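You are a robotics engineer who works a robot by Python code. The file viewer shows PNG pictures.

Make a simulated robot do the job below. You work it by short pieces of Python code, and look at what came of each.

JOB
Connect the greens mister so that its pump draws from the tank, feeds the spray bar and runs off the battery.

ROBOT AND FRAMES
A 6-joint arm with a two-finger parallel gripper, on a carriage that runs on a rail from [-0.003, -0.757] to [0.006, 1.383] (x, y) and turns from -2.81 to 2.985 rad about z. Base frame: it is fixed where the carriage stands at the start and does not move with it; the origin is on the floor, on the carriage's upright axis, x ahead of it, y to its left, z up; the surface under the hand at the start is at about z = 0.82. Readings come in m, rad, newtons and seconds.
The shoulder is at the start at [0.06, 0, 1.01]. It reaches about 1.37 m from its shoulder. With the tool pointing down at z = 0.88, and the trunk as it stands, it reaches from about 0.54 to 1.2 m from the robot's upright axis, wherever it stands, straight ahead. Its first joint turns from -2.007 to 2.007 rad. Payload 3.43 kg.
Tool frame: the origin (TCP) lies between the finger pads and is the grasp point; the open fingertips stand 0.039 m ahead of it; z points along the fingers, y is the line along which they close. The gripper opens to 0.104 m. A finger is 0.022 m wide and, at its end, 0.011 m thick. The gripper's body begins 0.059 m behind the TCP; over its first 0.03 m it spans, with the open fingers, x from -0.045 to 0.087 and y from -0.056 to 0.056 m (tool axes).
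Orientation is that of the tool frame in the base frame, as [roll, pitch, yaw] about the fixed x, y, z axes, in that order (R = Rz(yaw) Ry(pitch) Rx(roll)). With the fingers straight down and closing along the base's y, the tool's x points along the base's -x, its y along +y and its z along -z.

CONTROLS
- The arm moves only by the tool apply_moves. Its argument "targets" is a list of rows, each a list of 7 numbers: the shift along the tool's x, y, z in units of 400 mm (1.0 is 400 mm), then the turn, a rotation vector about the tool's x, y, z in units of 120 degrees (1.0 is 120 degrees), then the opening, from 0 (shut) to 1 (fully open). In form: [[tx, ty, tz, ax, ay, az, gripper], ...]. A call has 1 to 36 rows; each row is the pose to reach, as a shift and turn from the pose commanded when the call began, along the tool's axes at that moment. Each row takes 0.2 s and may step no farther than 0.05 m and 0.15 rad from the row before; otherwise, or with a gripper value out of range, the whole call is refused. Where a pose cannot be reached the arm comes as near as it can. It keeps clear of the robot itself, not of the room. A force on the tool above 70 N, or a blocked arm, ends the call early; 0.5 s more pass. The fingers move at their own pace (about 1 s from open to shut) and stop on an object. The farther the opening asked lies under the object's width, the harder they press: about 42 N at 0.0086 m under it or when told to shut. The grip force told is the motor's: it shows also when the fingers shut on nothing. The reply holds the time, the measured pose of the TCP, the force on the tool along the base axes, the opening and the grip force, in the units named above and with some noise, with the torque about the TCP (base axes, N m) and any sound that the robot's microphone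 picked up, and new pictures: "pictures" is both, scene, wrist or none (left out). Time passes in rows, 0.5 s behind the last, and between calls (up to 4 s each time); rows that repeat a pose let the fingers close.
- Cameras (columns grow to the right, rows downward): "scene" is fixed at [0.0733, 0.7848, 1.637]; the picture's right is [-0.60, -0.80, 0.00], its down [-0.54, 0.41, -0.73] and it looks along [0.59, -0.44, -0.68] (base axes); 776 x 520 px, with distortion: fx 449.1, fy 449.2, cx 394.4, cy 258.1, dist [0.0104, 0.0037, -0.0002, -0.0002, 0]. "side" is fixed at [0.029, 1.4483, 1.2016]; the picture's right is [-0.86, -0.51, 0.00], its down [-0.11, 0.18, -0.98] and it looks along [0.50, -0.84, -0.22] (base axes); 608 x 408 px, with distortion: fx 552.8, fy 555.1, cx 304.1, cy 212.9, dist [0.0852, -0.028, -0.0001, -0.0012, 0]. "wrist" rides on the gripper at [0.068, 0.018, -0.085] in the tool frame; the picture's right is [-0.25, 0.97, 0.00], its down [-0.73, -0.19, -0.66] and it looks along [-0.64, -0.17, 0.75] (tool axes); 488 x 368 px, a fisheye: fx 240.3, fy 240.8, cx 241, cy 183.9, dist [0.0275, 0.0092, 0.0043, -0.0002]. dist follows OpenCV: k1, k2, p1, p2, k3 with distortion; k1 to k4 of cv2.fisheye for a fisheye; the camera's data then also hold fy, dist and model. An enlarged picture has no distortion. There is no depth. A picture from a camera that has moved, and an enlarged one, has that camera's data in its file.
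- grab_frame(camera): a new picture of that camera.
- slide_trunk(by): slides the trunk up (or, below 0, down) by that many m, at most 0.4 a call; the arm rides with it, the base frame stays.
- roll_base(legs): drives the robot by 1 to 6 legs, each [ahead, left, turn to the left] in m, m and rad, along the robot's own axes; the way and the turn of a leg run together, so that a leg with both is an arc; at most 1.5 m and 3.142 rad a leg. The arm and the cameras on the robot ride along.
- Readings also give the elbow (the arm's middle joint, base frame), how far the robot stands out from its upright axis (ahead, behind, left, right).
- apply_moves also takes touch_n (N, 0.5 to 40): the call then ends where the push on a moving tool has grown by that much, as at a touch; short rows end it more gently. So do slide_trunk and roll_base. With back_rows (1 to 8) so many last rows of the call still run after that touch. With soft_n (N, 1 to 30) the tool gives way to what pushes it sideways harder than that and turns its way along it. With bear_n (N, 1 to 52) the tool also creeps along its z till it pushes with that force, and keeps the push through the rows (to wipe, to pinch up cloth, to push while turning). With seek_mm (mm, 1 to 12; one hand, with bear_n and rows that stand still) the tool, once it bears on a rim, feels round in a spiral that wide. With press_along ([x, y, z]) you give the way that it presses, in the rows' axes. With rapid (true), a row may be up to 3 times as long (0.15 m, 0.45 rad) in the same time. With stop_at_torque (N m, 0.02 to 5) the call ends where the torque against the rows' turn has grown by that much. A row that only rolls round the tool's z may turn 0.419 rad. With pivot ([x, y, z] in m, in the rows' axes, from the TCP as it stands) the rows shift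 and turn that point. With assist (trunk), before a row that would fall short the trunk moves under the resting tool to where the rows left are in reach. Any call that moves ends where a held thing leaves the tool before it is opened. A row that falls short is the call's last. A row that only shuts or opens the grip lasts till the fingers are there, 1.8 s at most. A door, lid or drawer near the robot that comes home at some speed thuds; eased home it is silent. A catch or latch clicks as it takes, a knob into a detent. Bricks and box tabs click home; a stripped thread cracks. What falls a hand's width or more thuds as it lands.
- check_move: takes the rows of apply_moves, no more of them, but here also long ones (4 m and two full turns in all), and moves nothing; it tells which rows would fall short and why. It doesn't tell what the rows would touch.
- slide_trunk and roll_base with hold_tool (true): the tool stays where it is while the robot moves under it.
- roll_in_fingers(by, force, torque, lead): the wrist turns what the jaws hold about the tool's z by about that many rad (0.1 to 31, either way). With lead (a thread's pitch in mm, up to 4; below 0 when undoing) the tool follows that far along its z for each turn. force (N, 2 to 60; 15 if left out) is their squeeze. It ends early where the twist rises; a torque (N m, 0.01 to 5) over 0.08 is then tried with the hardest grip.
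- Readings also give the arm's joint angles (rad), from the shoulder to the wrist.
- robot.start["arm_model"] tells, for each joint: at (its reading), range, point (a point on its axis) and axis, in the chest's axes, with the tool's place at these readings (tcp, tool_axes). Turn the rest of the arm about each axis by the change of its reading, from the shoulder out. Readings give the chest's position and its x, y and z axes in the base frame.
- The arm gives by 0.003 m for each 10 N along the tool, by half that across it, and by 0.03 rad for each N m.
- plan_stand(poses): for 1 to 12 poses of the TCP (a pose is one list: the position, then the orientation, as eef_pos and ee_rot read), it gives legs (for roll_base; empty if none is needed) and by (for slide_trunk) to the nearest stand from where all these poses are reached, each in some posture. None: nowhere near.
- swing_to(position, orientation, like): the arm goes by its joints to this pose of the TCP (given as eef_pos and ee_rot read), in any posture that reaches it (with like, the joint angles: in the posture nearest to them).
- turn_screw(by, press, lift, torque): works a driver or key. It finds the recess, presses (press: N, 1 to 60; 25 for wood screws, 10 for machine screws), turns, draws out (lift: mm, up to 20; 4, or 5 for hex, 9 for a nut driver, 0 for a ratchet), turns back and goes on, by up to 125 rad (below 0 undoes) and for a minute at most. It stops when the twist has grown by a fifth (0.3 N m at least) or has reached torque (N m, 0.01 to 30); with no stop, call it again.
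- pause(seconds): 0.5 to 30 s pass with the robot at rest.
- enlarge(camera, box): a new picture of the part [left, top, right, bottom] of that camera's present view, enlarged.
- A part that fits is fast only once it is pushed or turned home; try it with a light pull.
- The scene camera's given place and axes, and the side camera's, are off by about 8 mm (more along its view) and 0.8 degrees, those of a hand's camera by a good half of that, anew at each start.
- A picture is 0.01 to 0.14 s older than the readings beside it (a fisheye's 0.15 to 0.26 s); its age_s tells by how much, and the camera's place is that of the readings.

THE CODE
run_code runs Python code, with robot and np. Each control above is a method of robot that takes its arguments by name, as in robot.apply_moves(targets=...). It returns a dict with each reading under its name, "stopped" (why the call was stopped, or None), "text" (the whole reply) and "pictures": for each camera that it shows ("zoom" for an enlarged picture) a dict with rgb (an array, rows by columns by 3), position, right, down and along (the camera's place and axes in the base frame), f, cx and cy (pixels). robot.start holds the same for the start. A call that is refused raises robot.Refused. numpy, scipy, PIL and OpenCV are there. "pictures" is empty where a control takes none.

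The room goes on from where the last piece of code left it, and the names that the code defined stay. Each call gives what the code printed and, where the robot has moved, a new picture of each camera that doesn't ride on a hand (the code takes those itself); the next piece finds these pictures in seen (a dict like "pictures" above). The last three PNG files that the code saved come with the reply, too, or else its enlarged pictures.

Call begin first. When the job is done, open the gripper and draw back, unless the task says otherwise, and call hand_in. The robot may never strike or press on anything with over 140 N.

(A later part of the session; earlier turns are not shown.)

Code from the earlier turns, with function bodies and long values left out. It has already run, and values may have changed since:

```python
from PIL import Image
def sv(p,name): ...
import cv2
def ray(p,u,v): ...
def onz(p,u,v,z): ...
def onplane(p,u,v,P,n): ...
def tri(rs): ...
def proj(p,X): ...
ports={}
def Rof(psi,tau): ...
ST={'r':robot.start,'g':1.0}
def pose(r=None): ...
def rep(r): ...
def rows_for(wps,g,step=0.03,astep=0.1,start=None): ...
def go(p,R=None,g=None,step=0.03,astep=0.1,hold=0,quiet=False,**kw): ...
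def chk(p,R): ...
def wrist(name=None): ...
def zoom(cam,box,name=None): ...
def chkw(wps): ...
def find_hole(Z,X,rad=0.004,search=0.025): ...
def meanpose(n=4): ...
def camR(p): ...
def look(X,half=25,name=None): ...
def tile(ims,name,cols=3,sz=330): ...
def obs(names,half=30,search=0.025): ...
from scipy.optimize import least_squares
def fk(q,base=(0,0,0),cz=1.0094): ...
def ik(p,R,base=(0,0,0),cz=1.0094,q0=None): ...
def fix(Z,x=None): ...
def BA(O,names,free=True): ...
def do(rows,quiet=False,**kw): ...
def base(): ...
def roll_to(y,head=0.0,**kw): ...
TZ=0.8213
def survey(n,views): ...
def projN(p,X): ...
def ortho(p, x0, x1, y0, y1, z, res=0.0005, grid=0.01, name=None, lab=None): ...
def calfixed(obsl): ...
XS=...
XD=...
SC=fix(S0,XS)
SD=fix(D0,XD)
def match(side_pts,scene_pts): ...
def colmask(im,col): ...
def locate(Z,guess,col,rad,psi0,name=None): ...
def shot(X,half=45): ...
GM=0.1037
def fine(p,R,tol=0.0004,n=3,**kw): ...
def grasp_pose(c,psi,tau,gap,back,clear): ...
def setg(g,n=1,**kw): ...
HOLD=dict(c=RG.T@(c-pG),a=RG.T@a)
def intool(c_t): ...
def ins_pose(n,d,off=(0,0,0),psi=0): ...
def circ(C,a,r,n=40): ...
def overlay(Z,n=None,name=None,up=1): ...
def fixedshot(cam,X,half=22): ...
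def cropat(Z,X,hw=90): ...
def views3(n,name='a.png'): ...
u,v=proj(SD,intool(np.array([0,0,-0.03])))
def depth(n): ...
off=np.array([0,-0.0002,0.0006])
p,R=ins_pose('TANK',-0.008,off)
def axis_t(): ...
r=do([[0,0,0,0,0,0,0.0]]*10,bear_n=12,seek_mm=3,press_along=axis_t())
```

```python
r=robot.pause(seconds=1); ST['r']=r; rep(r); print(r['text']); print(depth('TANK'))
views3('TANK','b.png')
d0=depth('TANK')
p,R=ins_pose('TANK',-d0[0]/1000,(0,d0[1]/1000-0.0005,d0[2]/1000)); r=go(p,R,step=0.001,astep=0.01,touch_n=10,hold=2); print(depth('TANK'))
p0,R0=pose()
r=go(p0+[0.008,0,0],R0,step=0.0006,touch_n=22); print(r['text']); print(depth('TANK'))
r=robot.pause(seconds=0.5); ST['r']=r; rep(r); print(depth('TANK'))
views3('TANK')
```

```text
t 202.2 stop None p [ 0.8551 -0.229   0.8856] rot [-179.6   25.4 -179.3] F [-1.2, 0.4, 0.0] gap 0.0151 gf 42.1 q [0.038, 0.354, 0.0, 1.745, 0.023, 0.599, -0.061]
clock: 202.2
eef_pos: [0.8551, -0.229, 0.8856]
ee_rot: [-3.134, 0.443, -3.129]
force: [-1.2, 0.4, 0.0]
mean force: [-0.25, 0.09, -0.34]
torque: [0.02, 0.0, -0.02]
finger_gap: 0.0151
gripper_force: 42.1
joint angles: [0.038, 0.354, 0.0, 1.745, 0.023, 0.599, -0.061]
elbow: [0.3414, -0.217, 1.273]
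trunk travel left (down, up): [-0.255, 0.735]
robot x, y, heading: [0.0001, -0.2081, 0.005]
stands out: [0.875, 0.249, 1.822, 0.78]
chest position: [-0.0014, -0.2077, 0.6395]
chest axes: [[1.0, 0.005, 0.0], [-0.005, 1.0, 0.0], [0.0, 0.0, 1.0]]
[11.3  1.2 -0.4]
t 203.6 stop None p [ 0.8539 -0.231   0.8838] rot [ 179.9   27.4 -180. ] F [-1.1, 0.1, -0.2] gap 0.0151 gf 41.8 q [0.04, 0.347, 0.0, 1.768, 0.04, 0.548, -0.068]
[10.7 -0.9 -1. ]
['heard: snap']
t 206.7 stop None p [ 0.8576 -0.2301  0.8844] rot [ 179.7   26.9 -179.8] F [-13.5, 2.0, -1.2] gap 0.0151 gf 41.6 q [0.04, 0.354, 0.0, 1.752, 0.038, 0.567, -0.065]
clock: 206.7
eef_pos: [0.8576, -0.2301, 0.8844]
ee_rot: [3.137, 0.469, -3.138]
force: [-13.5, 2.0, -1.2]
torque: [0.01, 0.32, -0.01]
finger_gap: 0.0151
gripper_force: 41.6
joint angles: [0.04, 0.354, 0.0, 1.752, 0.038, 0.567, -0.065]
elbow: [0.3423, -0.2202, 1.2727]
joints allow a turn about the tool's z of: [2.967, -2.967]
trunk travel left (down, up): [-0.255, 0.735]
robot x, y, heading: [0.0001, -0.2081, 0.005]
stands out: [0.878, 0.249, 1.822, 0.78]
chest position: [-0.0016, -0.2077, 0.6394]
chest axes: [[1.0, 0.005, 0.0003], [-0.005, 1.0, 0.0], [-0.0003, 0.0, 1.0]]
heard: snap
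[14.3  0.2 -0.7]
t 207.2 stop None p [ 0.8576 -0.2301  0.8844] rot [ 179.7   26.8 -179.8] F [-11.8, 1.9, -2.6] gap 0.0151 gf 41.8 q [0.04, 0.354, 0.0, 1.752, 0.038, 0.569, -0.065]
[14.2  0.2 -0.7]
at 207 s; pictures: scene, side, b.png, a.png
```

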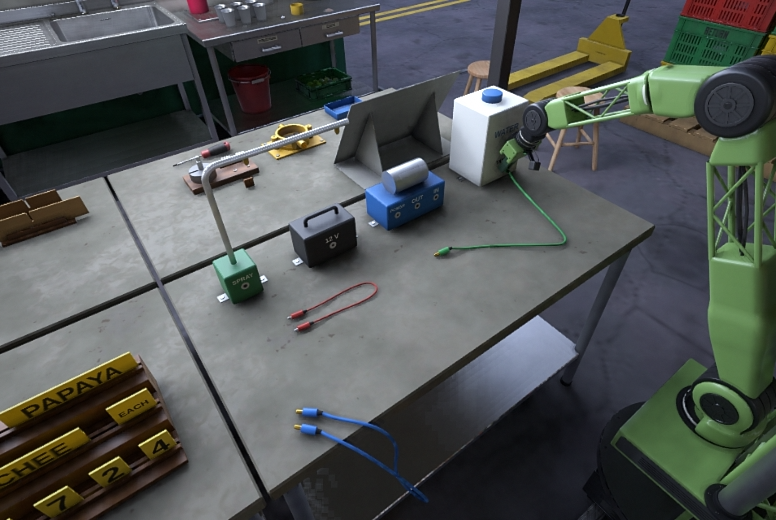

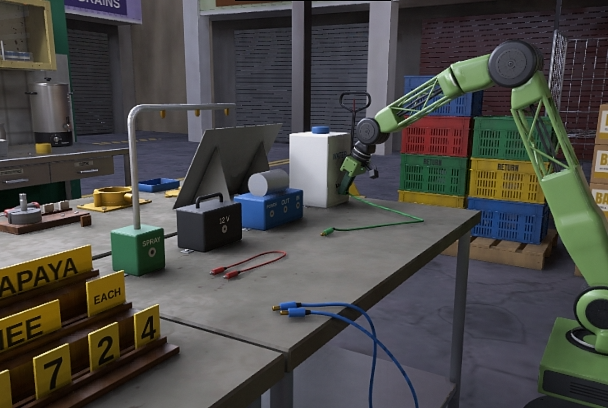

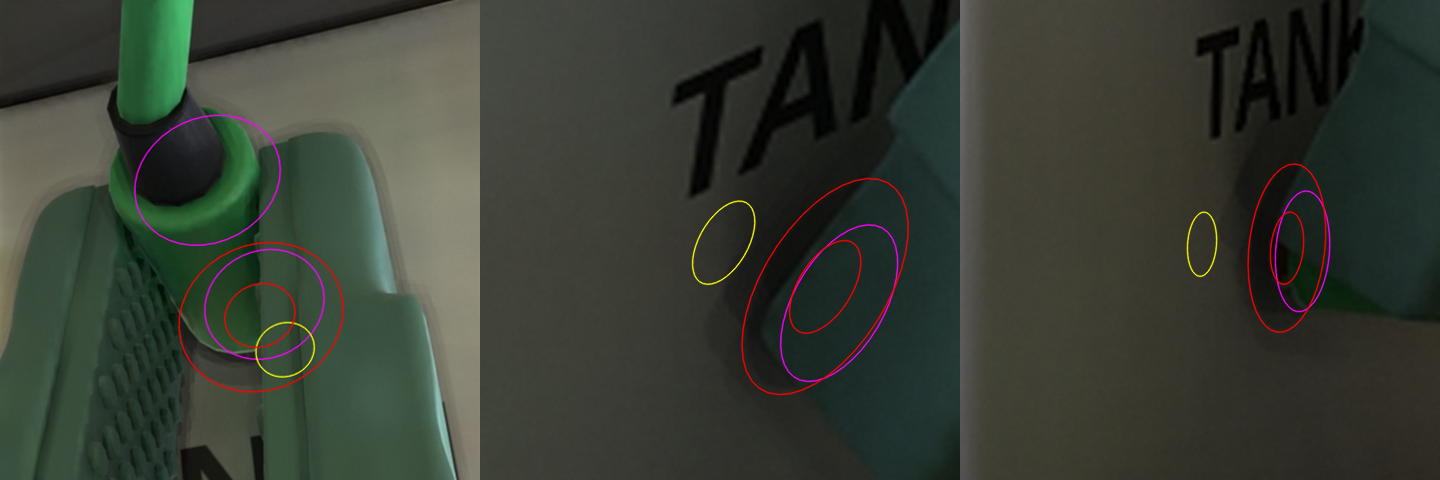

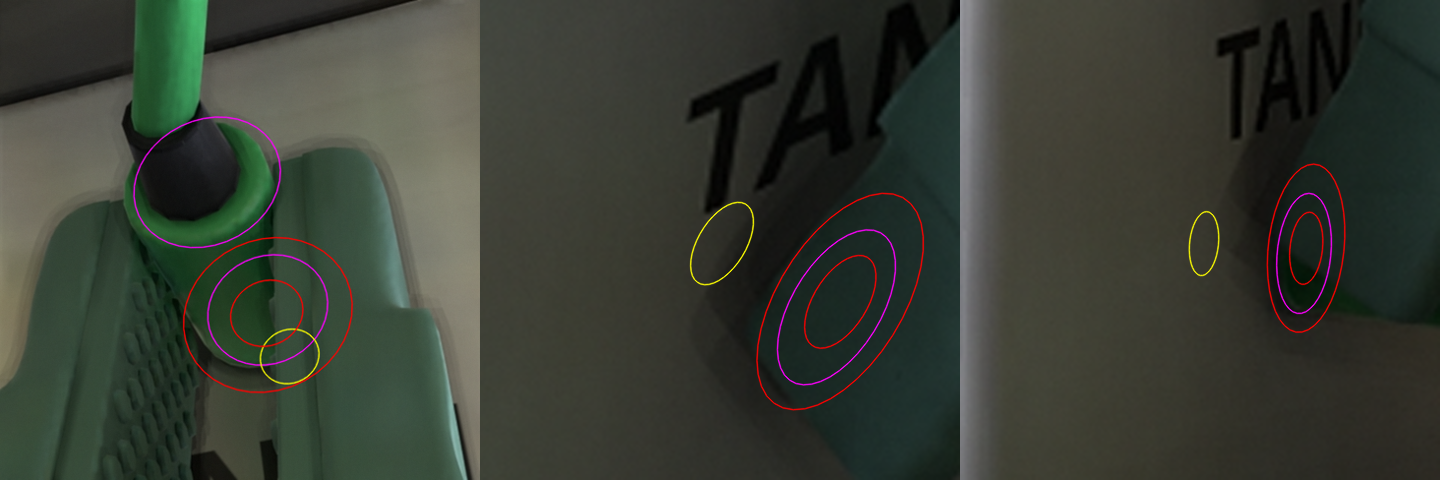

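```python
def shift(d,g=None,n=2,**kw):
    R=pose()[1]; g=ST['g'] if g is None else g
    return do([list(map(float,R.T@np.array(d)/0.4))+[0,0,0,float(g)]]*n,True,**kw)
def meanF(r):
    for l in r['text'].split('\n'):
        if l.startswith('mean force'): return np.array(eval(l.split(':')[1]))
    return np.array(r['force'])
def pulltest(n,lim=2.5,maxs=12):
    for i in range(maxs):
        F=meanF(ST['r']); st=0.0015 if F[0]<-6 else 0.0006
        r=shift([-st,0,0]); r=robot.pause(seconds=0.5); ST['r']=r; F=meanF(r); print('  F',F,'depth',depth(n))
        if F[0]>lim or depth(n)[0]<HOLD.get('dims',(0,0,0,0.014))[3]*1000-3: break
pulltest('TANK')
```

```text
F [-7.04  2.3  -0.77] depth [14.3  0.1 -0.7]
  F [-2.26  2.39  1.73] depth [14.3  0.  -0.6]
  F [-2.94  2.28 -0.91] depth [14.3  0.1 -0.6]
  F [-0.25  1.08 -0.18] depth [14.3  0.  -0.6]
  F [2.66 1.75 0.25] depth [14.2  0.1 -0.6]
at 213 s; pictures: scene, side
```

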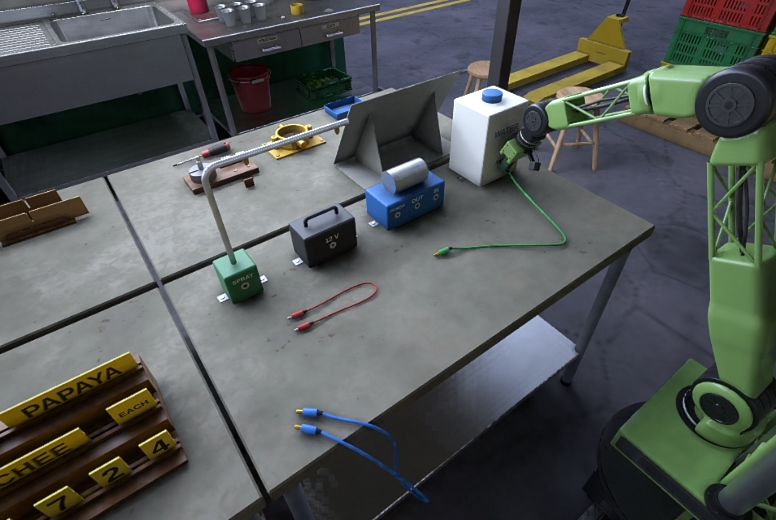

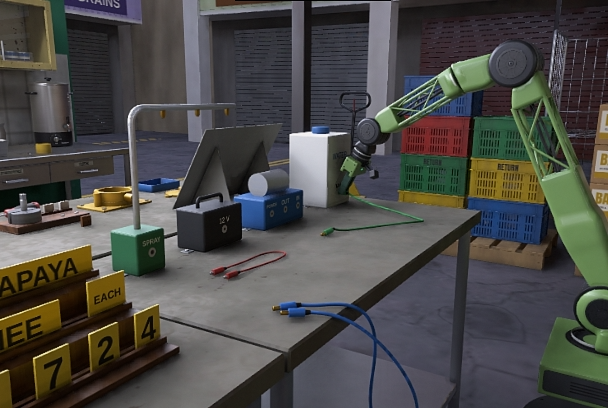

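```python
def release(gap=0.028):
    r=shift([0.0006,0,0]); r=setg(gap/GM,3); rep(r)
    p,R=pose(); r=go(p-R[:,2]*0.025,R,step=0.005,quiet=True); r=go(p-R[:,2]*0.08,R,step=0.02,hold=1)
release()
X=ports['TANK']-[0.014,0,0]
ims=[cropat(fixedshot(cam,X),X,110)['rgb'] for cam in ('scene','side')]
tile(ims,'a.png',cols=2,sz=440)
print(onz(SC,442,250,TZ+0.0075))
r=go([0.70,-0.2,1.0],Rof(0,10),g=1.0,quiet=True)
r=roll_to(0.11)
r=go([0.66,0.13,0.95],Rof(0,-25),hold=3)
g=onz(SC,442,250,TZ+0.0075)
Z=shot(g,70); sv(Z,'b.png')
c2,psi2,im=locate(Z,g,'green',0.0075,90,'c.png')
```

```text
t 214.1 stop None p [ 0.8574 -0.2303  0.8842] rot [ 179.7   27.3 -179.9] F [0.0, 0.0, 0.0] gap 0.0283 gf 0.0 q [0.04, 0.353, 0.0, 1.758, 0.04, 0.557, -0.068]
t 216.6 stop None p [ 0.8206 -0.2318  0.9549] rot [ 179.7   27.2 -179.9] F [-0.5, -1.5, 0.1] gap 0.0283 gf 0.0 q [0.044, 0.265, 0.0, 1.731, 0.037, 0.672, -0.066]
[0.7242 0.1489 0.8288]
t 220.3 stop None p [0.7004 0.1156 1.0014] rot [-179.9    9.9  179.7] F [-1.4, -0.3, 0.6] gap 0.1036 gf 0.1 q [-0.01, 0.155, 0.0, 1.737, -0.009, 1.079, 0.024]
base [-0.0002  0.1043  0.    ]
t 223.0 stop None p [0.6602 0.1288 0.9512] rot [-179.9  -24.9 -179.9] F [-0.5, 0.1, -0.6] gap 0.1036 gf 0.2 q [-0.03, 0.302, 0.0, 1.676, 0.01, 1.599, 0.03]
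plug [0.7181 0.1508] psi 79.3 len 0.0289 dia 0.0162
at 223 s; pictures: scene, side, a.png, b.png, c.png
```

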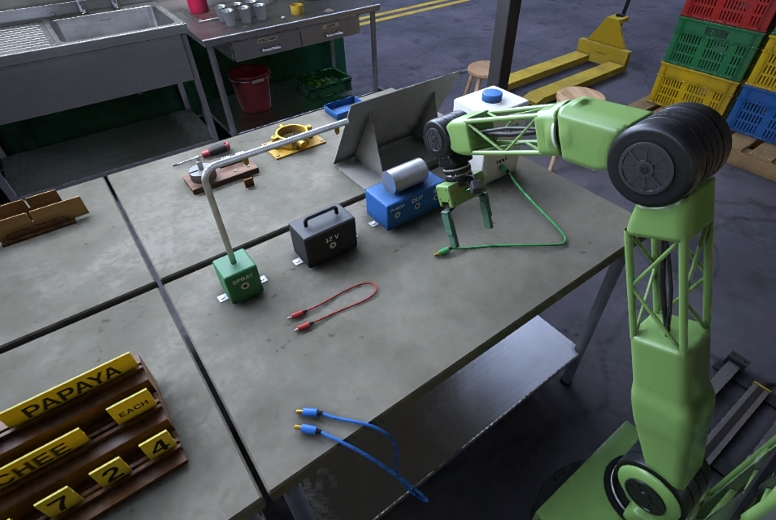

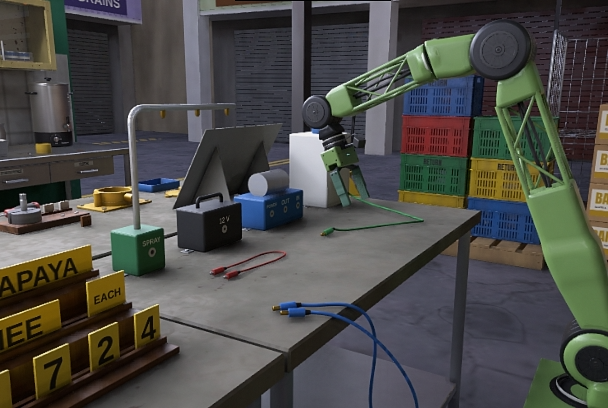

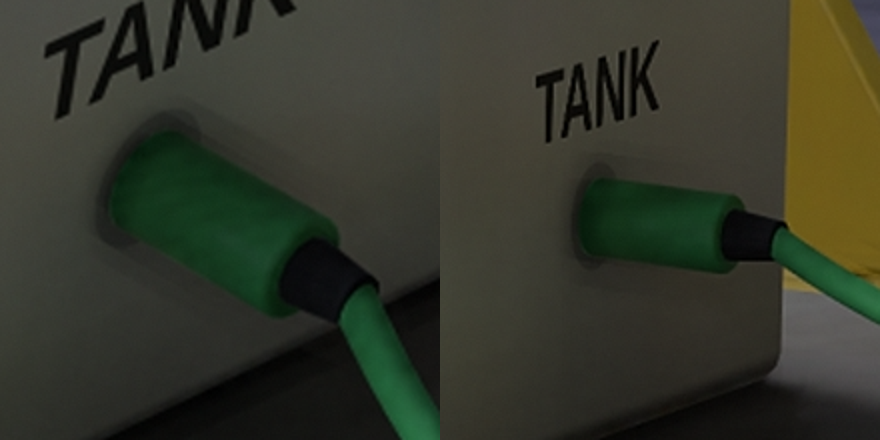

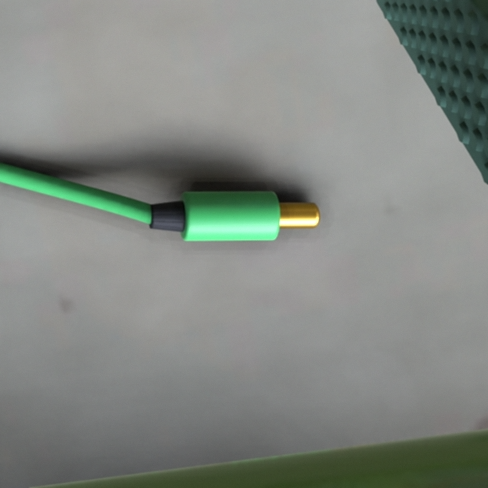

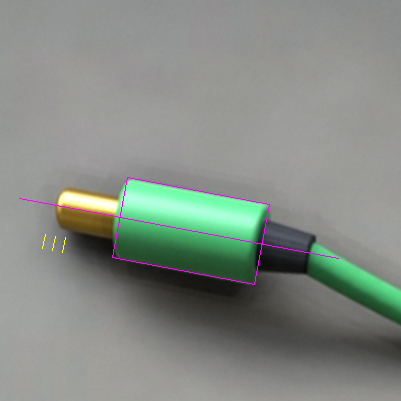

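```python
from scipy.spatial import ConvexHull
from scipy import ndimage as ndi
def dirv(psi,el): 
    psi,el=np.radians([psi,el]); return np.array([np.cos(psi)*np.cos(el),np.sin(psi)*np.cos(el),np.sin(el)])
def projD(Z,X):
    d=X-Z['position']; z=d@Z['along']; return np.c_[Z['cx']+Z['f']*(d@Z['right'])/z,Z['cy']+Z['f']*(d@Z['down'])/z]
def hull_pts(Z,c,a,rb,hl):
    P=projD(Z,np.r_[circ(c-a*hl,a,rb*0.93,48),circ(c-a*(hl-0.0007),a,rb,48),circ(c+a*(hl-0.0007),a,rb,48),circ(c+a*hl,a,rb*0.93,48)]); return P,ConvexHull(P)
def body_contour(Z,X,col,rb):
    im=np.asarray(Z['rgb']).astype(np.uint8); s=Z['f']/((X-Z['position'])@Z['along'])
    f=cv2.GaussianBlur(im.astype(np.float32),(0,0),0.8); R_,G_,B_=f[...,0],f[...,1],f[...,2]; T=f.sum(2)+30
    sc={'green':(G_-np.maximum(R_,B_))/T,'blue':(B_-R_)/T-0.03,'red':(R_-np.maximum(G_,B_))/T}[col]
    m=(sc>{'green':0.045,'blue':0.075,'red':0.08}[col]).astype(np.uint8); m=ndi.binary_fill_holes(cv2.morphologyEx(m,cv2.MORPH_CLOSE,np.ones((3,3),np.uint8))).astype(np.uint8)
    k=int(rb*1.2*s)|1; mo=cv2.morphologyEx(m,cv2.MORPH_OPEN,cv2.getStructuringElement(cv2.MORPH_ELLIPSE,(k,k)))
    n,lab,st,cen=cv2.connectedComponentsWithStats(mo); uv=proj(Z,X); i=1+np.argmin(np.linalg.norm(cen[1:]-uv,axis=1))
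    kk=int(0.0015*s)*2+1; mm=(m>0)&(cv2.dilate((lab==i).astype(np.uint8),np.ones((kk,kk),np.uint8))>0)
    cs,_=cv2.findContours(mm.astype(np.uint8),cv2.RETR_EXTERNAL,cv2.CHAIN_APPROX_NONE); C=max(cs,key=len)[:,0].astype(float)
    return C[np.linspace(0,len(C)-1,120).astype(int)],s
def fit3d(Zs,sig,X,psi0,col,rb=0.0075,hl=0.014,pl=0.014,rp=0.004,name='a.png'):
    Cs=[body_contour(Z,X,col,rb) for Z in Zs]
    def res(v):
        c=v[:3]/1000; a=dirv(v[3],v[4]); out=[]
        for i,(Z,(C,s)) in enumerate(zip(Zs,Cs)):
            P,H=hull_pts(Z,c,a,rb,hl); o=v[5+3*i:8+3*i]
            d=((C-o[:2]*s/1000)@H.equations[:,:2].T+H.equations[:,2]).max(1)/s*1000-o[2]
            out+=list(d/0.25/3)+list(o[:2]/sig[i])+[o[2]/0.2]
        return np.array(out)
    v0=np.r_[X*1000,psi0,0,np.zeros(3*len(Zs))]
    s_=least_squares(res,v0,loss='soft_l1',f_scale=1.0); s_=least_squares(res,s_.x,loss='cauchy',f_scale=0.5); v=s_.x
    c=v[:3]/1000; a=dirv(v[3],v[4]); ims=[]
    for i,(Z,(C,s)) in enumerate(zip(Zs,Cs)):
        im=np.asarray(Z['rgb']).astype(np.uint8).copy(); P,H=hull_pts(Z,c,a,rb,hl); o=v[5+3*i:7+3*i]*s/1000
        u,w=proj(Z,c); hw=int(0.036*s); M=np.array([[1,0,hw-u],[0,1,hw-w]])*(200/hw); im=cv2.warpAffine(im,M,(400,400),flags=cv2.INTER_CUBIC)
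        T=lambda P:np.int32((np.c_[P,np.ones(len(P))]@M.T)*16)
        cv2.polylines(im,[T(P[H.vertices]+o)],True,(255,0,255),1,cv2.LINE_AA,4)
        cv2.polylines(im,[T(projD(Z,circ(c+a*(hl+pl),a,rp))+o)],True,(255,255,0),1,cv2.LINE_AA,4)
        for q in T(C)//16: cv2.circle(im,tuple(map(int,q)),0,(255,255,255),1)
        ims.append(im)
    tile(ims,name,cols=min(4,len(ims)),sz=360)
    print('c',c,'h %.1f psi %.1f el %.1f'%((c[2]-TZ)*1000,v[3],v[4]),'offs',v[5:].reshape(-1,3).round(2).tolist())
    return c,v[3],v[4]
X=c2.copy(); Za=shot(X,45)
r=go([0.64,0.15,0.90],Rof(0,15),hold=3,quiet=True); ST['r']=robot.pause(seconds=0.5); Zb=shot(X,55)
r=go([0.70,0.17,0.92],Rof(80,0),hold=3,quiet=True); ST['r']=robot.pause(seconds=0.5); Zc=shot(X,55)
c,psi,el=fit3d([Za,Zb,Zc,fixedshot('side',X)],[0.5,0.5,0.5,2],X,80,'green')
```

```text
c [0.7217 0.155  0.8203] h -1.0 psi 75.8 el -10.2 offs [[-4.03, 0.1, 0.58], [-2.07, 5.27, 0.47], [2.54, 0.0, 0.55], [8.99, -10.73, -0.19]]
at 230 s; pictures: scene, side, a.png
```

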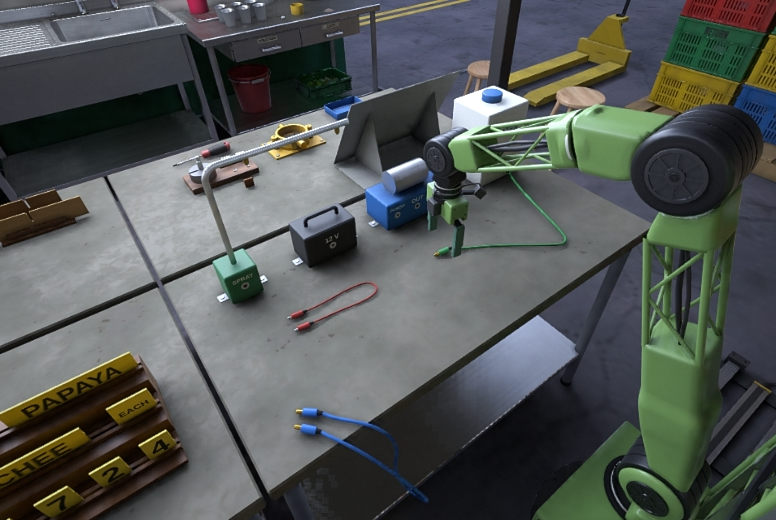

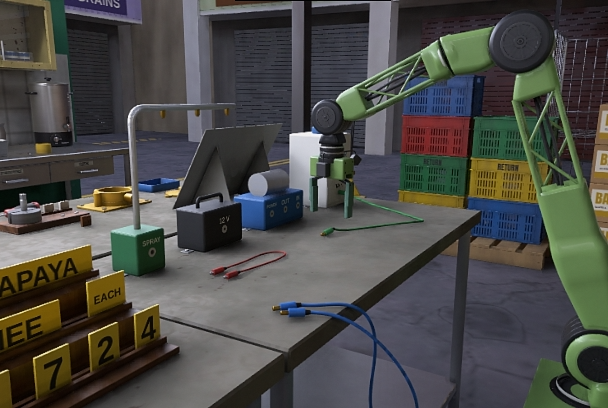

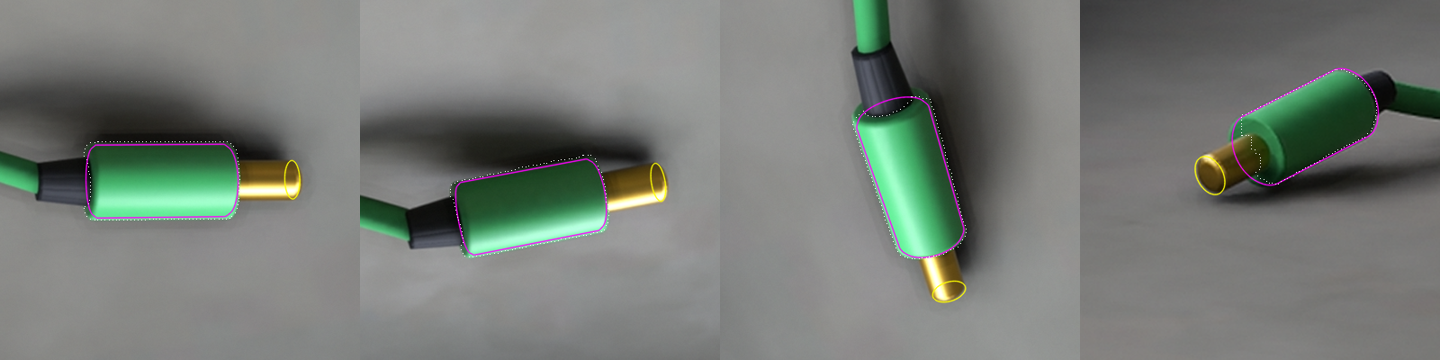

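```python
def fit3d(Zs,sig,X,psi0,col,rb=0.0075,hl=0.014,pl=0.014,rp=0.004,name='a.png',el0=0):
    Cs=[body_contour(Z,X,col,rb) for Z in Zs]
    def res(v,k):
        c=v[:3]/1000; a=dirv(v[3],v[4]); out=[]
        for i,(Z,(C,s)) in enumerate(zip(Zs,Cs)):
            P,H=hull_pts(Z,c,a,rb,hl); o=v[5+3*i:8+3*i]
            d=((C-o[:2]*s/1000)@H.equations[:,:2].T+H.equations[:,2]).max(1)/s*1000-o[2]
            d=np.sign(d)*k*np.sqrt(np.log1p((d/k)**2))
            out+=list(d/0.25/3)+list(o[:2]/sig[i])+[o[2]/0.15]
        return np.array(out)
    v=np.r_[X*1000,psi0,el0,np.zeros(3*len(Zs))]
    for k in (5,1,0.3): v=least_squares(res,v,args=(k,),diff_step=None).x
    c=v[:3]/1000; a=dirv(v[3],v[4]); ims=[]
    for i,(Z,(C,s)) in enumerate(zip(Zs,Cs)):
        im=np.asarray(Z['rgb']).astype(np.uint8).copy(); P,H=hull_pts(Z,c,a,rb,hl); o=v[5+3*i:7+3*i]*s/1000
        u,w=proj(Z,c); hw=int(0.036*s); M=np.array([[1,0,hw-u],[0,1,hw-w]])*(200/hw); im=cv2.warpAffine(im,M,(400,400),flags=cv2.INTER_CUBIC)
        T=lambda P:np.int32((np.c_[P,np.ones(len(P))]@M.T)*16)
        cv2.polylines(im,[T(P[H.vertices]+o)],True,(255,0,255),1,cv2.LINE_AA,4)
        cv2.polylines(im,[T(projD(Z,circ(c+a*(hl+pl),a,rp))+o)],True,(255,255,0),1,cv2.LINE_AA,4)
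        for q in T(C)//16: cv2.circle(im,tuple(map(int,q)),0,(255,255,255),1)
        ims.append(im)
    tile(ims,name,cols=min(4,len(ims)),sz=360)
    print('c',c,'h %.1f psi %.1f el %.1f'%((c[2]-TZ)*1000,v[3],v[4]),'offs',v[5:].reshape(-1,3).round(2).tolist())
    return c,v[3],v[4]
Zd=fixedshot('side',X)
c,psi,el=fit3d([Za,Zb,Zc,Zd],[0.5,0.5,0.5,2],X,80,'green')
```

```text
c [0.7163 0.1519 0.8316] h 10.3 psi 76.1 el -9.9 offs [[-0.94, 0.8, 0.12], [0.4, -0.49, 0.06], [0.47, 0.55, 0.1], [2.51, 0.22, -0.12]]
at 230 s; pictures: a.png
```

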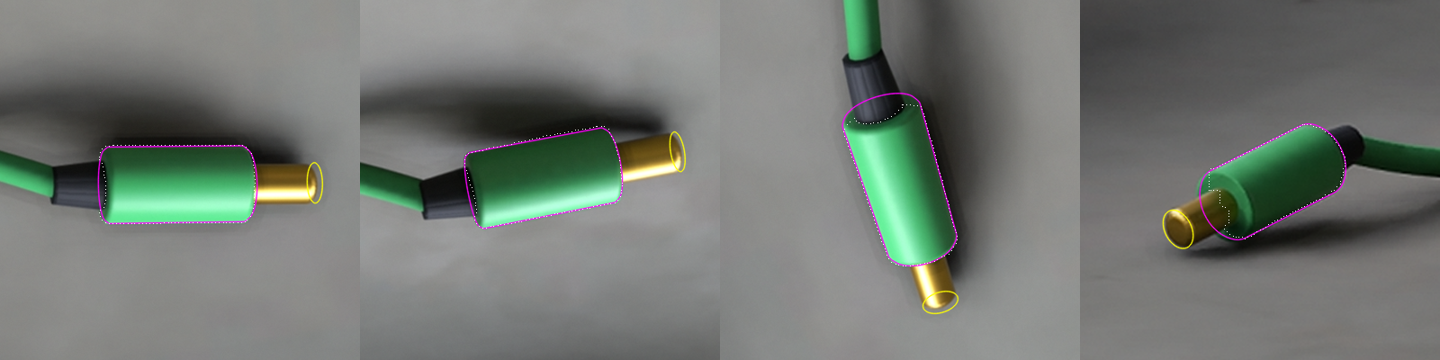

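```python
def plan_grasp(c,psi,el,trel,rb,hl,front=0.0035,dzmax=0.0058,clear=0.0016):
    a=dirv(psi,el); R=Rof(psi,trel+el); L=0.018+0.2*2*rb
    for dz in np.arange(dzmax,-0.003,-0.0001):
        p=c-R[:,2]*(L-dz)
        fc=p+R@np.array([-0.0112,0,L]); p=p-a*((fc-c)@a-(hl-front))
        low=min((p+R@np.array([sx*0.0115,0,L]))[2] for sx in (1,-1))
        if low>=TZ+clear: break
    print('dz %.1f clear %.1f'%(dz*1000,(low-TZ)*1000),p,ik(p,R,base(),ST['r']['chest position'][2],q0=ST['r']['joint angles']))
    return p,R,low-TZ
def approach(pg,Rg,clr,rb,extra=0.014):
    up=max(0,0.2*extra+0.0018-clr)
    r=go(pg+[0,0,0.05],Rg,g=(2*rb+extra)/GM,hold=4,quiet=True)
    if r['stopped'] or r['short']: return
    r=go(pg+[0,0,0.018],Rg,quiet=True,step=0.015); fine(pg+[0,0,0.018],Rg,n=2)
    r=go(pg+[0,0,up],Rg,step=0.003,touch_n=4,hold=1); print('err',((pose()[0]-pg)*1000).round(1))
def close(pg,Rg,c,psi,el,rb,hl,pl,rp):
    r=setg((2*rb+0.006)/GM,2)
    r=go(pg,Rg,step=0.001,touch_n=4,hold=1); print('err',((pose()[0]-pg)*1000).round(1))
    r=setg(0.0,3); rep(r)
    pG,RG=pose(); HOLD['c']=RG.T@(c-pG); HOLD['a']=RG.T@dirv(psi,el); print(HOLD['c'],HOLD['a'])
    HOLD['c'][1]=0; HOLD['a'][1]=0; HOLD['a']/=np.linalg.norm(HOLD['a']); HOLD['tip']=HOLD['c']+HOLD['a']*(hl+pl); HOLD['dims']=(rb,rp,hl,pl)
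pg,Rg,clr=plan_grasp(c,psi,el,23,0.0075,0.014)
approach(pg,Rg,clr,0.0075)
tile([shot(c,50)['rgb'],cropat(fixedshot('side',c),c,130)['rgb'],cropat(fixedshot('scene',c),c,130)['rgb']],'a.png',sz=440)
```

```text
dz 5.8 clear 2.4 [0.715  0.1466 0.8467] (array([ 0.02,  0.29,  0.  ,  1.9 ,  0.28,  0.91, -1.51]), 0.0)
fine err mm [ 0.3 -0.3  0.2] deg [ 0.06 -0.28  0.17] F [-0.8, -0.5, -0.8]
t 235.2 stop None p [0.7151 0.1453 0.8498] rot [ 179.7   13.4 -103.8] F [-0.6, 0.3, 0.2] gap 0.0288 gf 0.1 q [0.021, 0.291, 0.0, 1.899, 0.288, 0.923, -1.517]
err [ 0.1 -1.3  3.1]
at 235 s; pictures: scene, side, a.png
```

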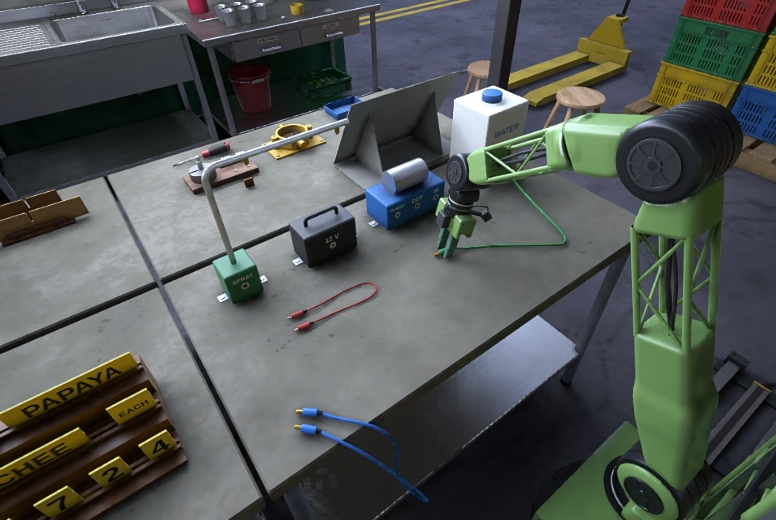

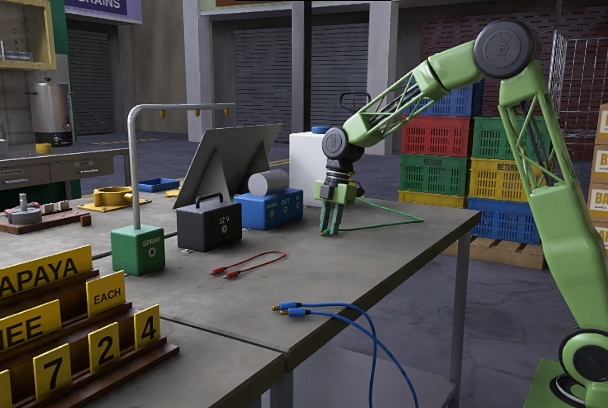

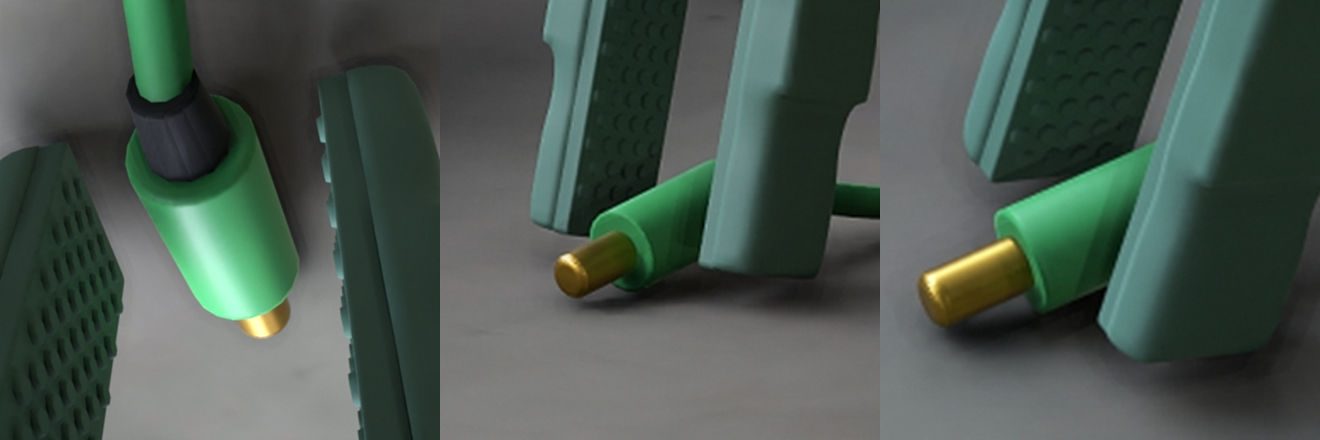

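```python
close(pg,Rg,c,psi,el,0.0075,0.014,0.014,0.004)
im0=overlay(shot(intool(HOLD['c']),50))
pG,RG=pose()
r=go(pG+[0,0,0.04],RG,step=0.01,quiet=True)
p,R=ins_pose('IN',0.06); r=go(p+[0,0.02,0.015],R,step=0.012,astep=0.06)
p,R=ins_pose('IN',0.02); r=go(p,R,step=0.01,hold=1)
p,R=ins_pose('IN',0.004); r=go(p,R,step=0.005,touch_n=4,hold=1); fine(p,R,n=2); print(depth('IN'))
views3('IN'); Image.fromarray(im0).save('b.png')
```

```text
t 237.6 stop stopped in row 5: the force on the tool changed by as much as was asked; the commanded pose now lies on the row's line, as far along as the tool got p [0.7147 0.1476 0.8461] rot [ 179.9   13.3 -104.3] F [-0.2, -0.6, 0.4] gap 0.0208 gf 0.1 q [0.017, 0.293, 0.0, 1.904, 0.288, 0.913, -1.508]
err [-0.3  1.  -0.6]
t 238.8 stop None p [0.7147 0.1475 0.8461] rot [ 179.9   13.3 -104.3] F [-1.2, -0.2, 0.3] gap 0.015 gf 42.0 q [0.017, 0.293, 0.0, 1.904, 0.288, 0.913, -1.508]
[-0.0012 -0.0005  0.0152] [-0.9193  0.0049  0.3936]
t 245.1 stop None p [0.7852 0.0612 0.8953] rot [-179.9   23.   180. ] F [0.9, 0.6, -0.8] gap 0.015 gf 41.8 q [0.077, 0.265, 0.0, 1.854, 0.045, 0.621, -0.103]
t 246.7 stop None p [0.8255 0.0405 0.8797] rot [-179.9   23.   180. ] F [0.0, 1.0, -0.2] gap 0.015 gf 42.0 q [0.103, 0.33, 0.0, 1.791, 0.065, 0.623, -0.143]
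t 247.8 stop None p [0.8385 0.0389 0.8806] rot [179.7  23.3 179.9] F [-0.1, 0.3, -0.2] gap 0.015 gf 41.7 q [0.105, 0.346, 0.0, 1.759, 0.077, 0.632, -0.15]
fine err mm [0.  0.7 0.7] deg [-0.35 -0.25 -0.  ] F [0.9, 0.3, -0.6]
[-3.9  0.6  0.8]
at 250 s; pictures: scene, side, a.png, b.png
```

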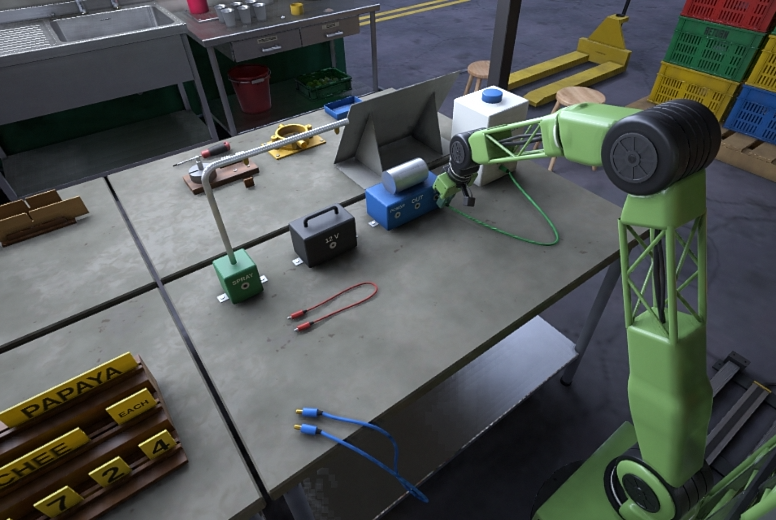

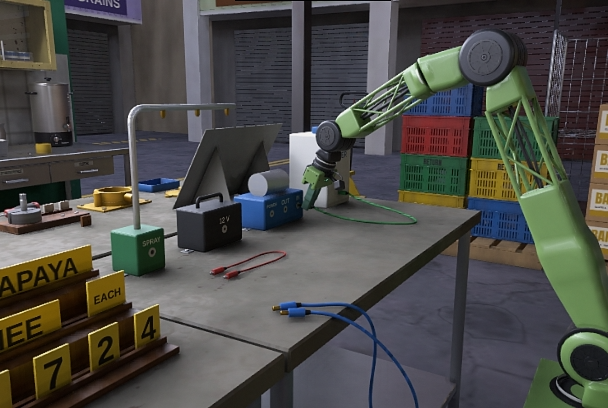

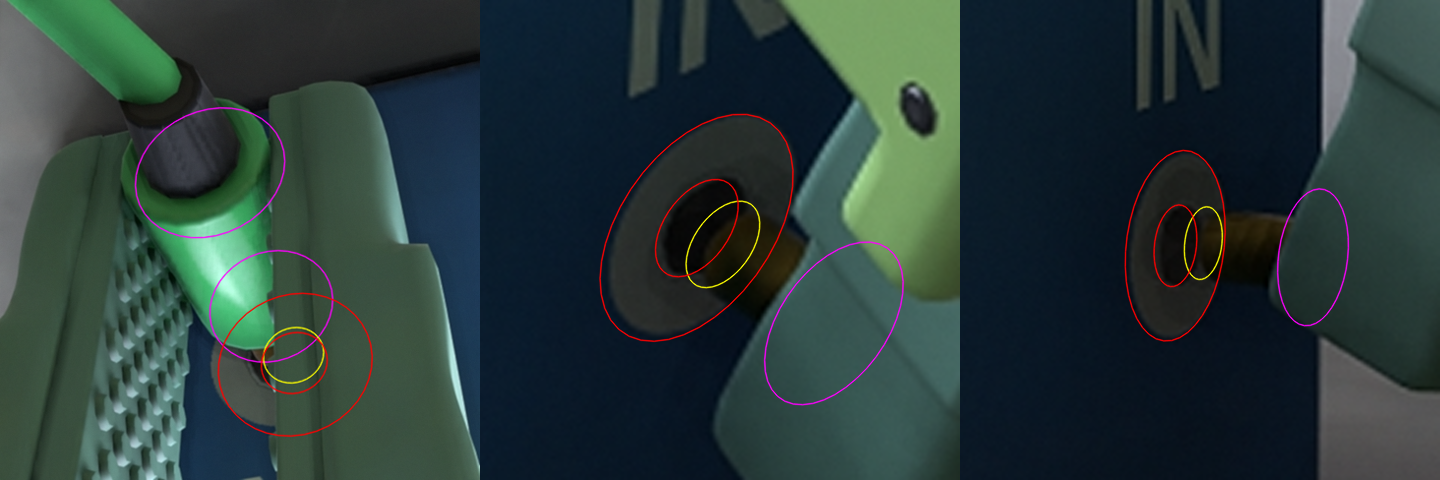

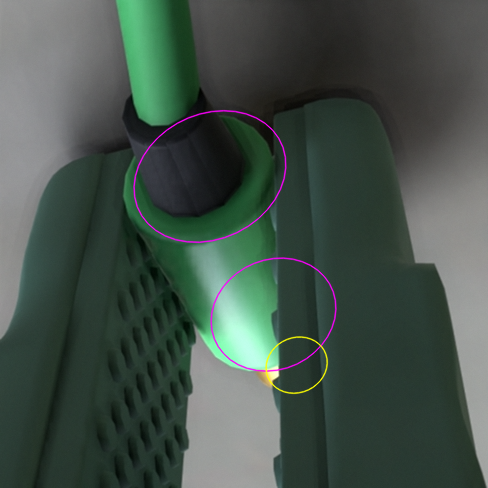

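```python
def feed(n,lim=6):
    p0,R0=pose(); d=depth(n)[0]/1000; pl=HOLD['dims'][3]
    r=go(p0+[pl-0.005-d,0,0],R0,step=0.001,touch_n=lim); print('after feed',depth(n))
    if depth(n)[0]<4:
        r=do([[0,0,0,0,0,0,0.0]]*10,bear_n=10,seek_mm=3,press_along=axis_t()); print([l for l in r['text'].split('\n') if 'first touch' in l],depth(n))
    return r
r=feed('IN'); views3('IN')
```

```text
t 252.2 stop stopped in row 10: the force on the tool changed by as much as was asked; the commanded pose now lies on the row's line, as far along as the tool got p [0.8449 0.0407 0.8794] rot [-179.5   23.  -180. ] F [-2.3, -1.4, -0.6] gap 0.015 gf 41.7 q [0.098, 0.356, 0.0, 1.744, 0.049, 0.641, -0.124]
after feed [ 0.6  0.  -1. ]
t 255.5 stop stopped in row 10: it sank and bears again, or is held from two sides; the commanded pose is now the measured one p [0.8557 0.0393 0.881 ] rot [-179.    22.4 -179.3] F [-0.1, -1.3, 0.0] gap 0.015 gf 41.4 q [0.096, 0.372, 0.0, 1.716, 0.037, 0.665, -0.126]
['the tool went since the first touch: [0.0083, -0.0009, 0.0]'] [11.2 -1.1  0.2]
at 256 s; pictures: scene, side, a.png
```

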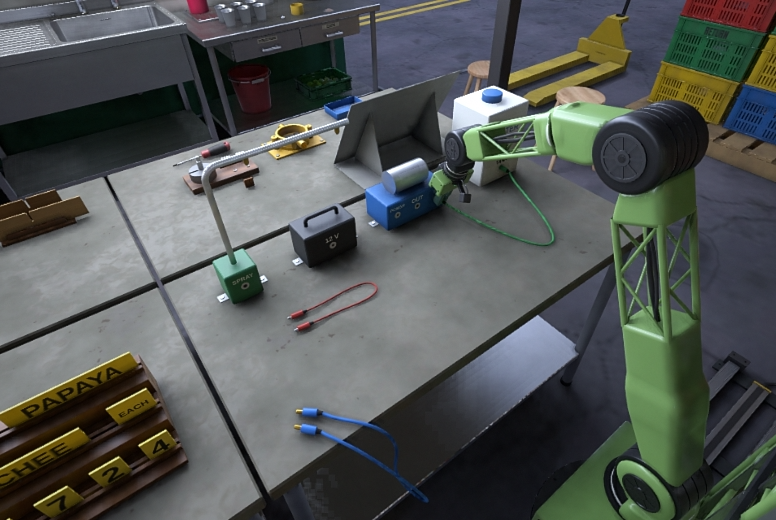

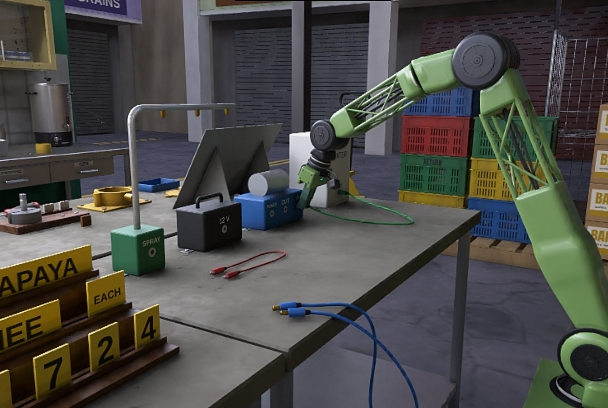

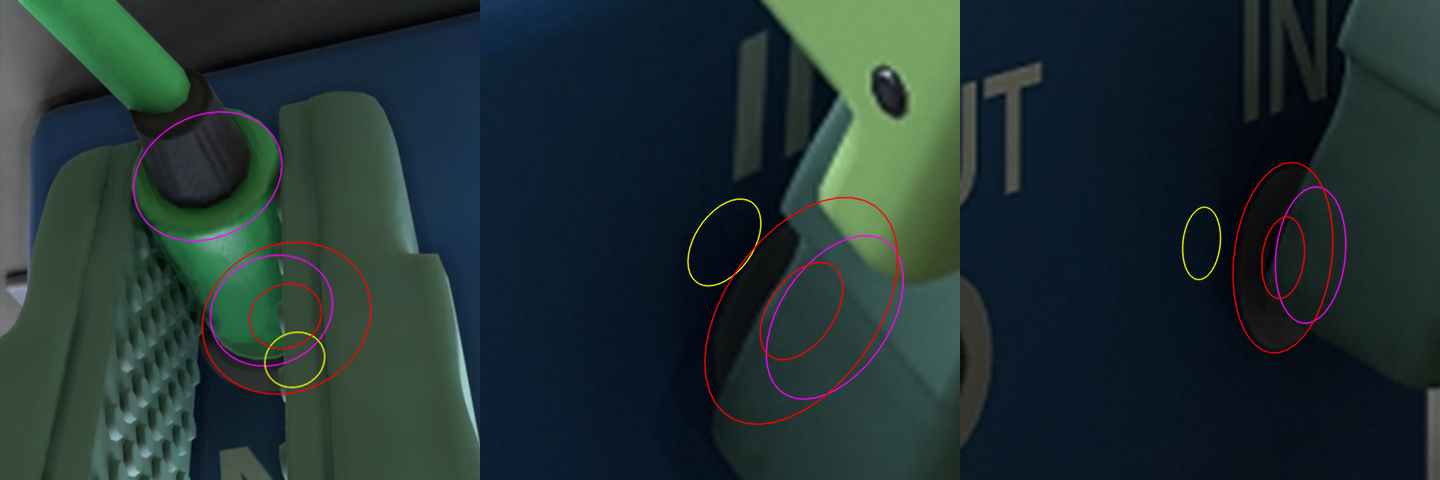

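```python
def home(n,dist=0.008,lim=22):
    d0=depth(n)
    p,R=ins_pose(n,-d0[0]/1000,(0,d0[1]/1000,d0[2]/1000))
    r=go(p+[dist,0,0],R,step=0.0006,touch_n=lim); print('depth',depth(n))
    snap='snap' in r['text'] or 'click' in r['text']
    r=robot.pause(seconds=0.5); ST['r']=r; print(meanF(r),depth(n),[l for l in r['text'].split('\n') if 'heard' in l])
    return snap or 'snap' in r['text']
ok=home('IN'); print(ok)
if ok: pulltest('IN')
```

```text
['heard: snap']
t 258.5 stop None p [0.859  0.0396 0.8808] rot [ 180.    22.5 -180. ] F [-14.6, 1.4, -2.4] gap 0.015 gf 42.0 q [0.099, 0.377, 0.0, 1.707, 0.063, 0.67, -0.138]
depth [14.5 -0.8  0. ]
[-13.85   1.24  -1.58] [14.5 -0.7  0. ] []
True
  F [-8.77  1.94 -1.06] depth [14.6 -0.6  0. ]
  F [-5.73  0.14 -0.46] depth [14.5 -0.7  0.1]
  F [-3.   -2.02 -0.57] depth [14.5 -0.7  0. ]
  F [ 0.32 -0.4   2.95] depth [14.6 -0.7  0.1]
  F [5.36 0.49 3.37] depth [14.5 -0.6  0. ]
at 264 s; pictures: scene, side
```

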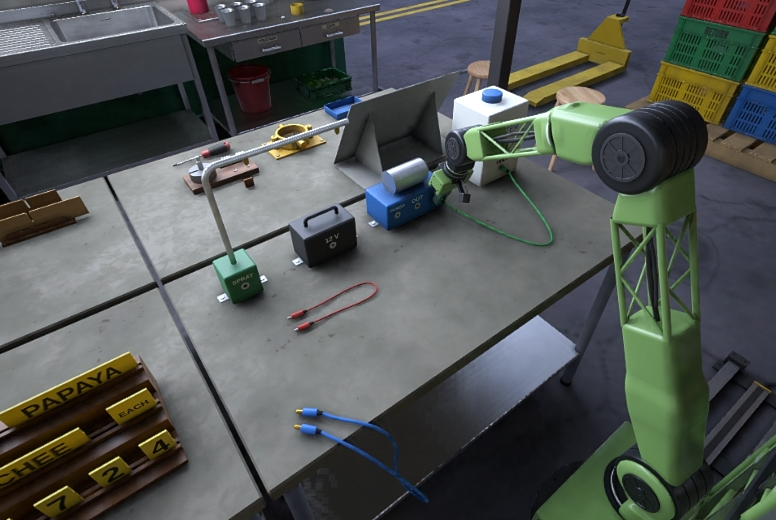

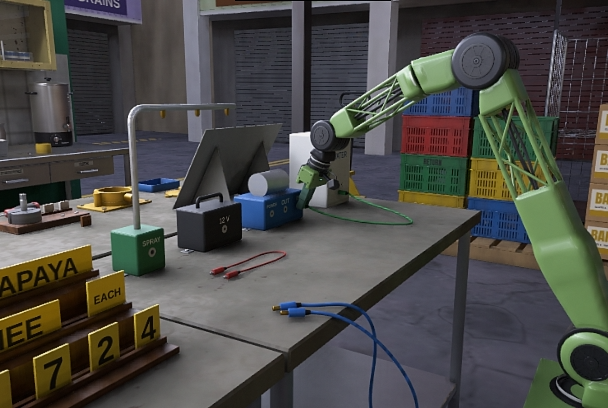

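```python
r=shift([0.0004,0,0]); release()
r=go([0.72,0.10,0.98],Rof(0,0),g=1.0,quiet=True)
X=ports['IN']-[0.014,0,0]
ims=[cropat(fixedshot(cam,X),X,110)['rgb'] for cam in ('scene','side')]
tile(ims,'a.png',cols=2,sz=440)
r=roll_to(0.30)
r=go([0.68,0.37,0.94],Rof(0,-20),hold=3)
Z=shot([0.73,0.38,TZ],80)
ortho(Z,0.68,0.79,0.33,0.45,TZ+0.002,res=0.0002,grid=0.01,name='b.png')
```

```text
t 266.0 stop None p [0.8599 0.039  0.8784] rot [ 179.8   22.9 -180. ] F [0.6, -0.2, 0.4] gap 0.0284 gf 0.0 q [0.099, 0.375, 0.0, 1.714, 0.065, 0.656, -0.14]
t 268.8 stop None p [0.8295 0.04   0.955 ] rot [ 179.8   22.9 -180. ] F [1.0, -0.1, -0.1] gap 0.0284 gf 0.1 q [0.103, 0.298, 0.0, 1.669, 0.058, 0.778, -0.133]
t 271.9 stop None p [0.7185 0.2879 0.9792] rot [-180.     0.2  179.9] F [0.8, 0.3, 1.0] gap 0.104 gf 0.0 q [0.014, 0.237, 0.0, 1.667, 0.0, 1.232, -0.009]
base [0.0071 0.293  0.004 ]
t 274.0 stop None p [0.681  0.3701 0.9378] rot [-179.9  -20.   179.9] F [0.0, -0.4, -0.4] gap 0.104 gf 0.2 q [-0.105, 0.314, 0.0, 1.67, 0.035, 1.503, 0.101]
at 274 s; pictures: scene, side, a.png, b.png
```

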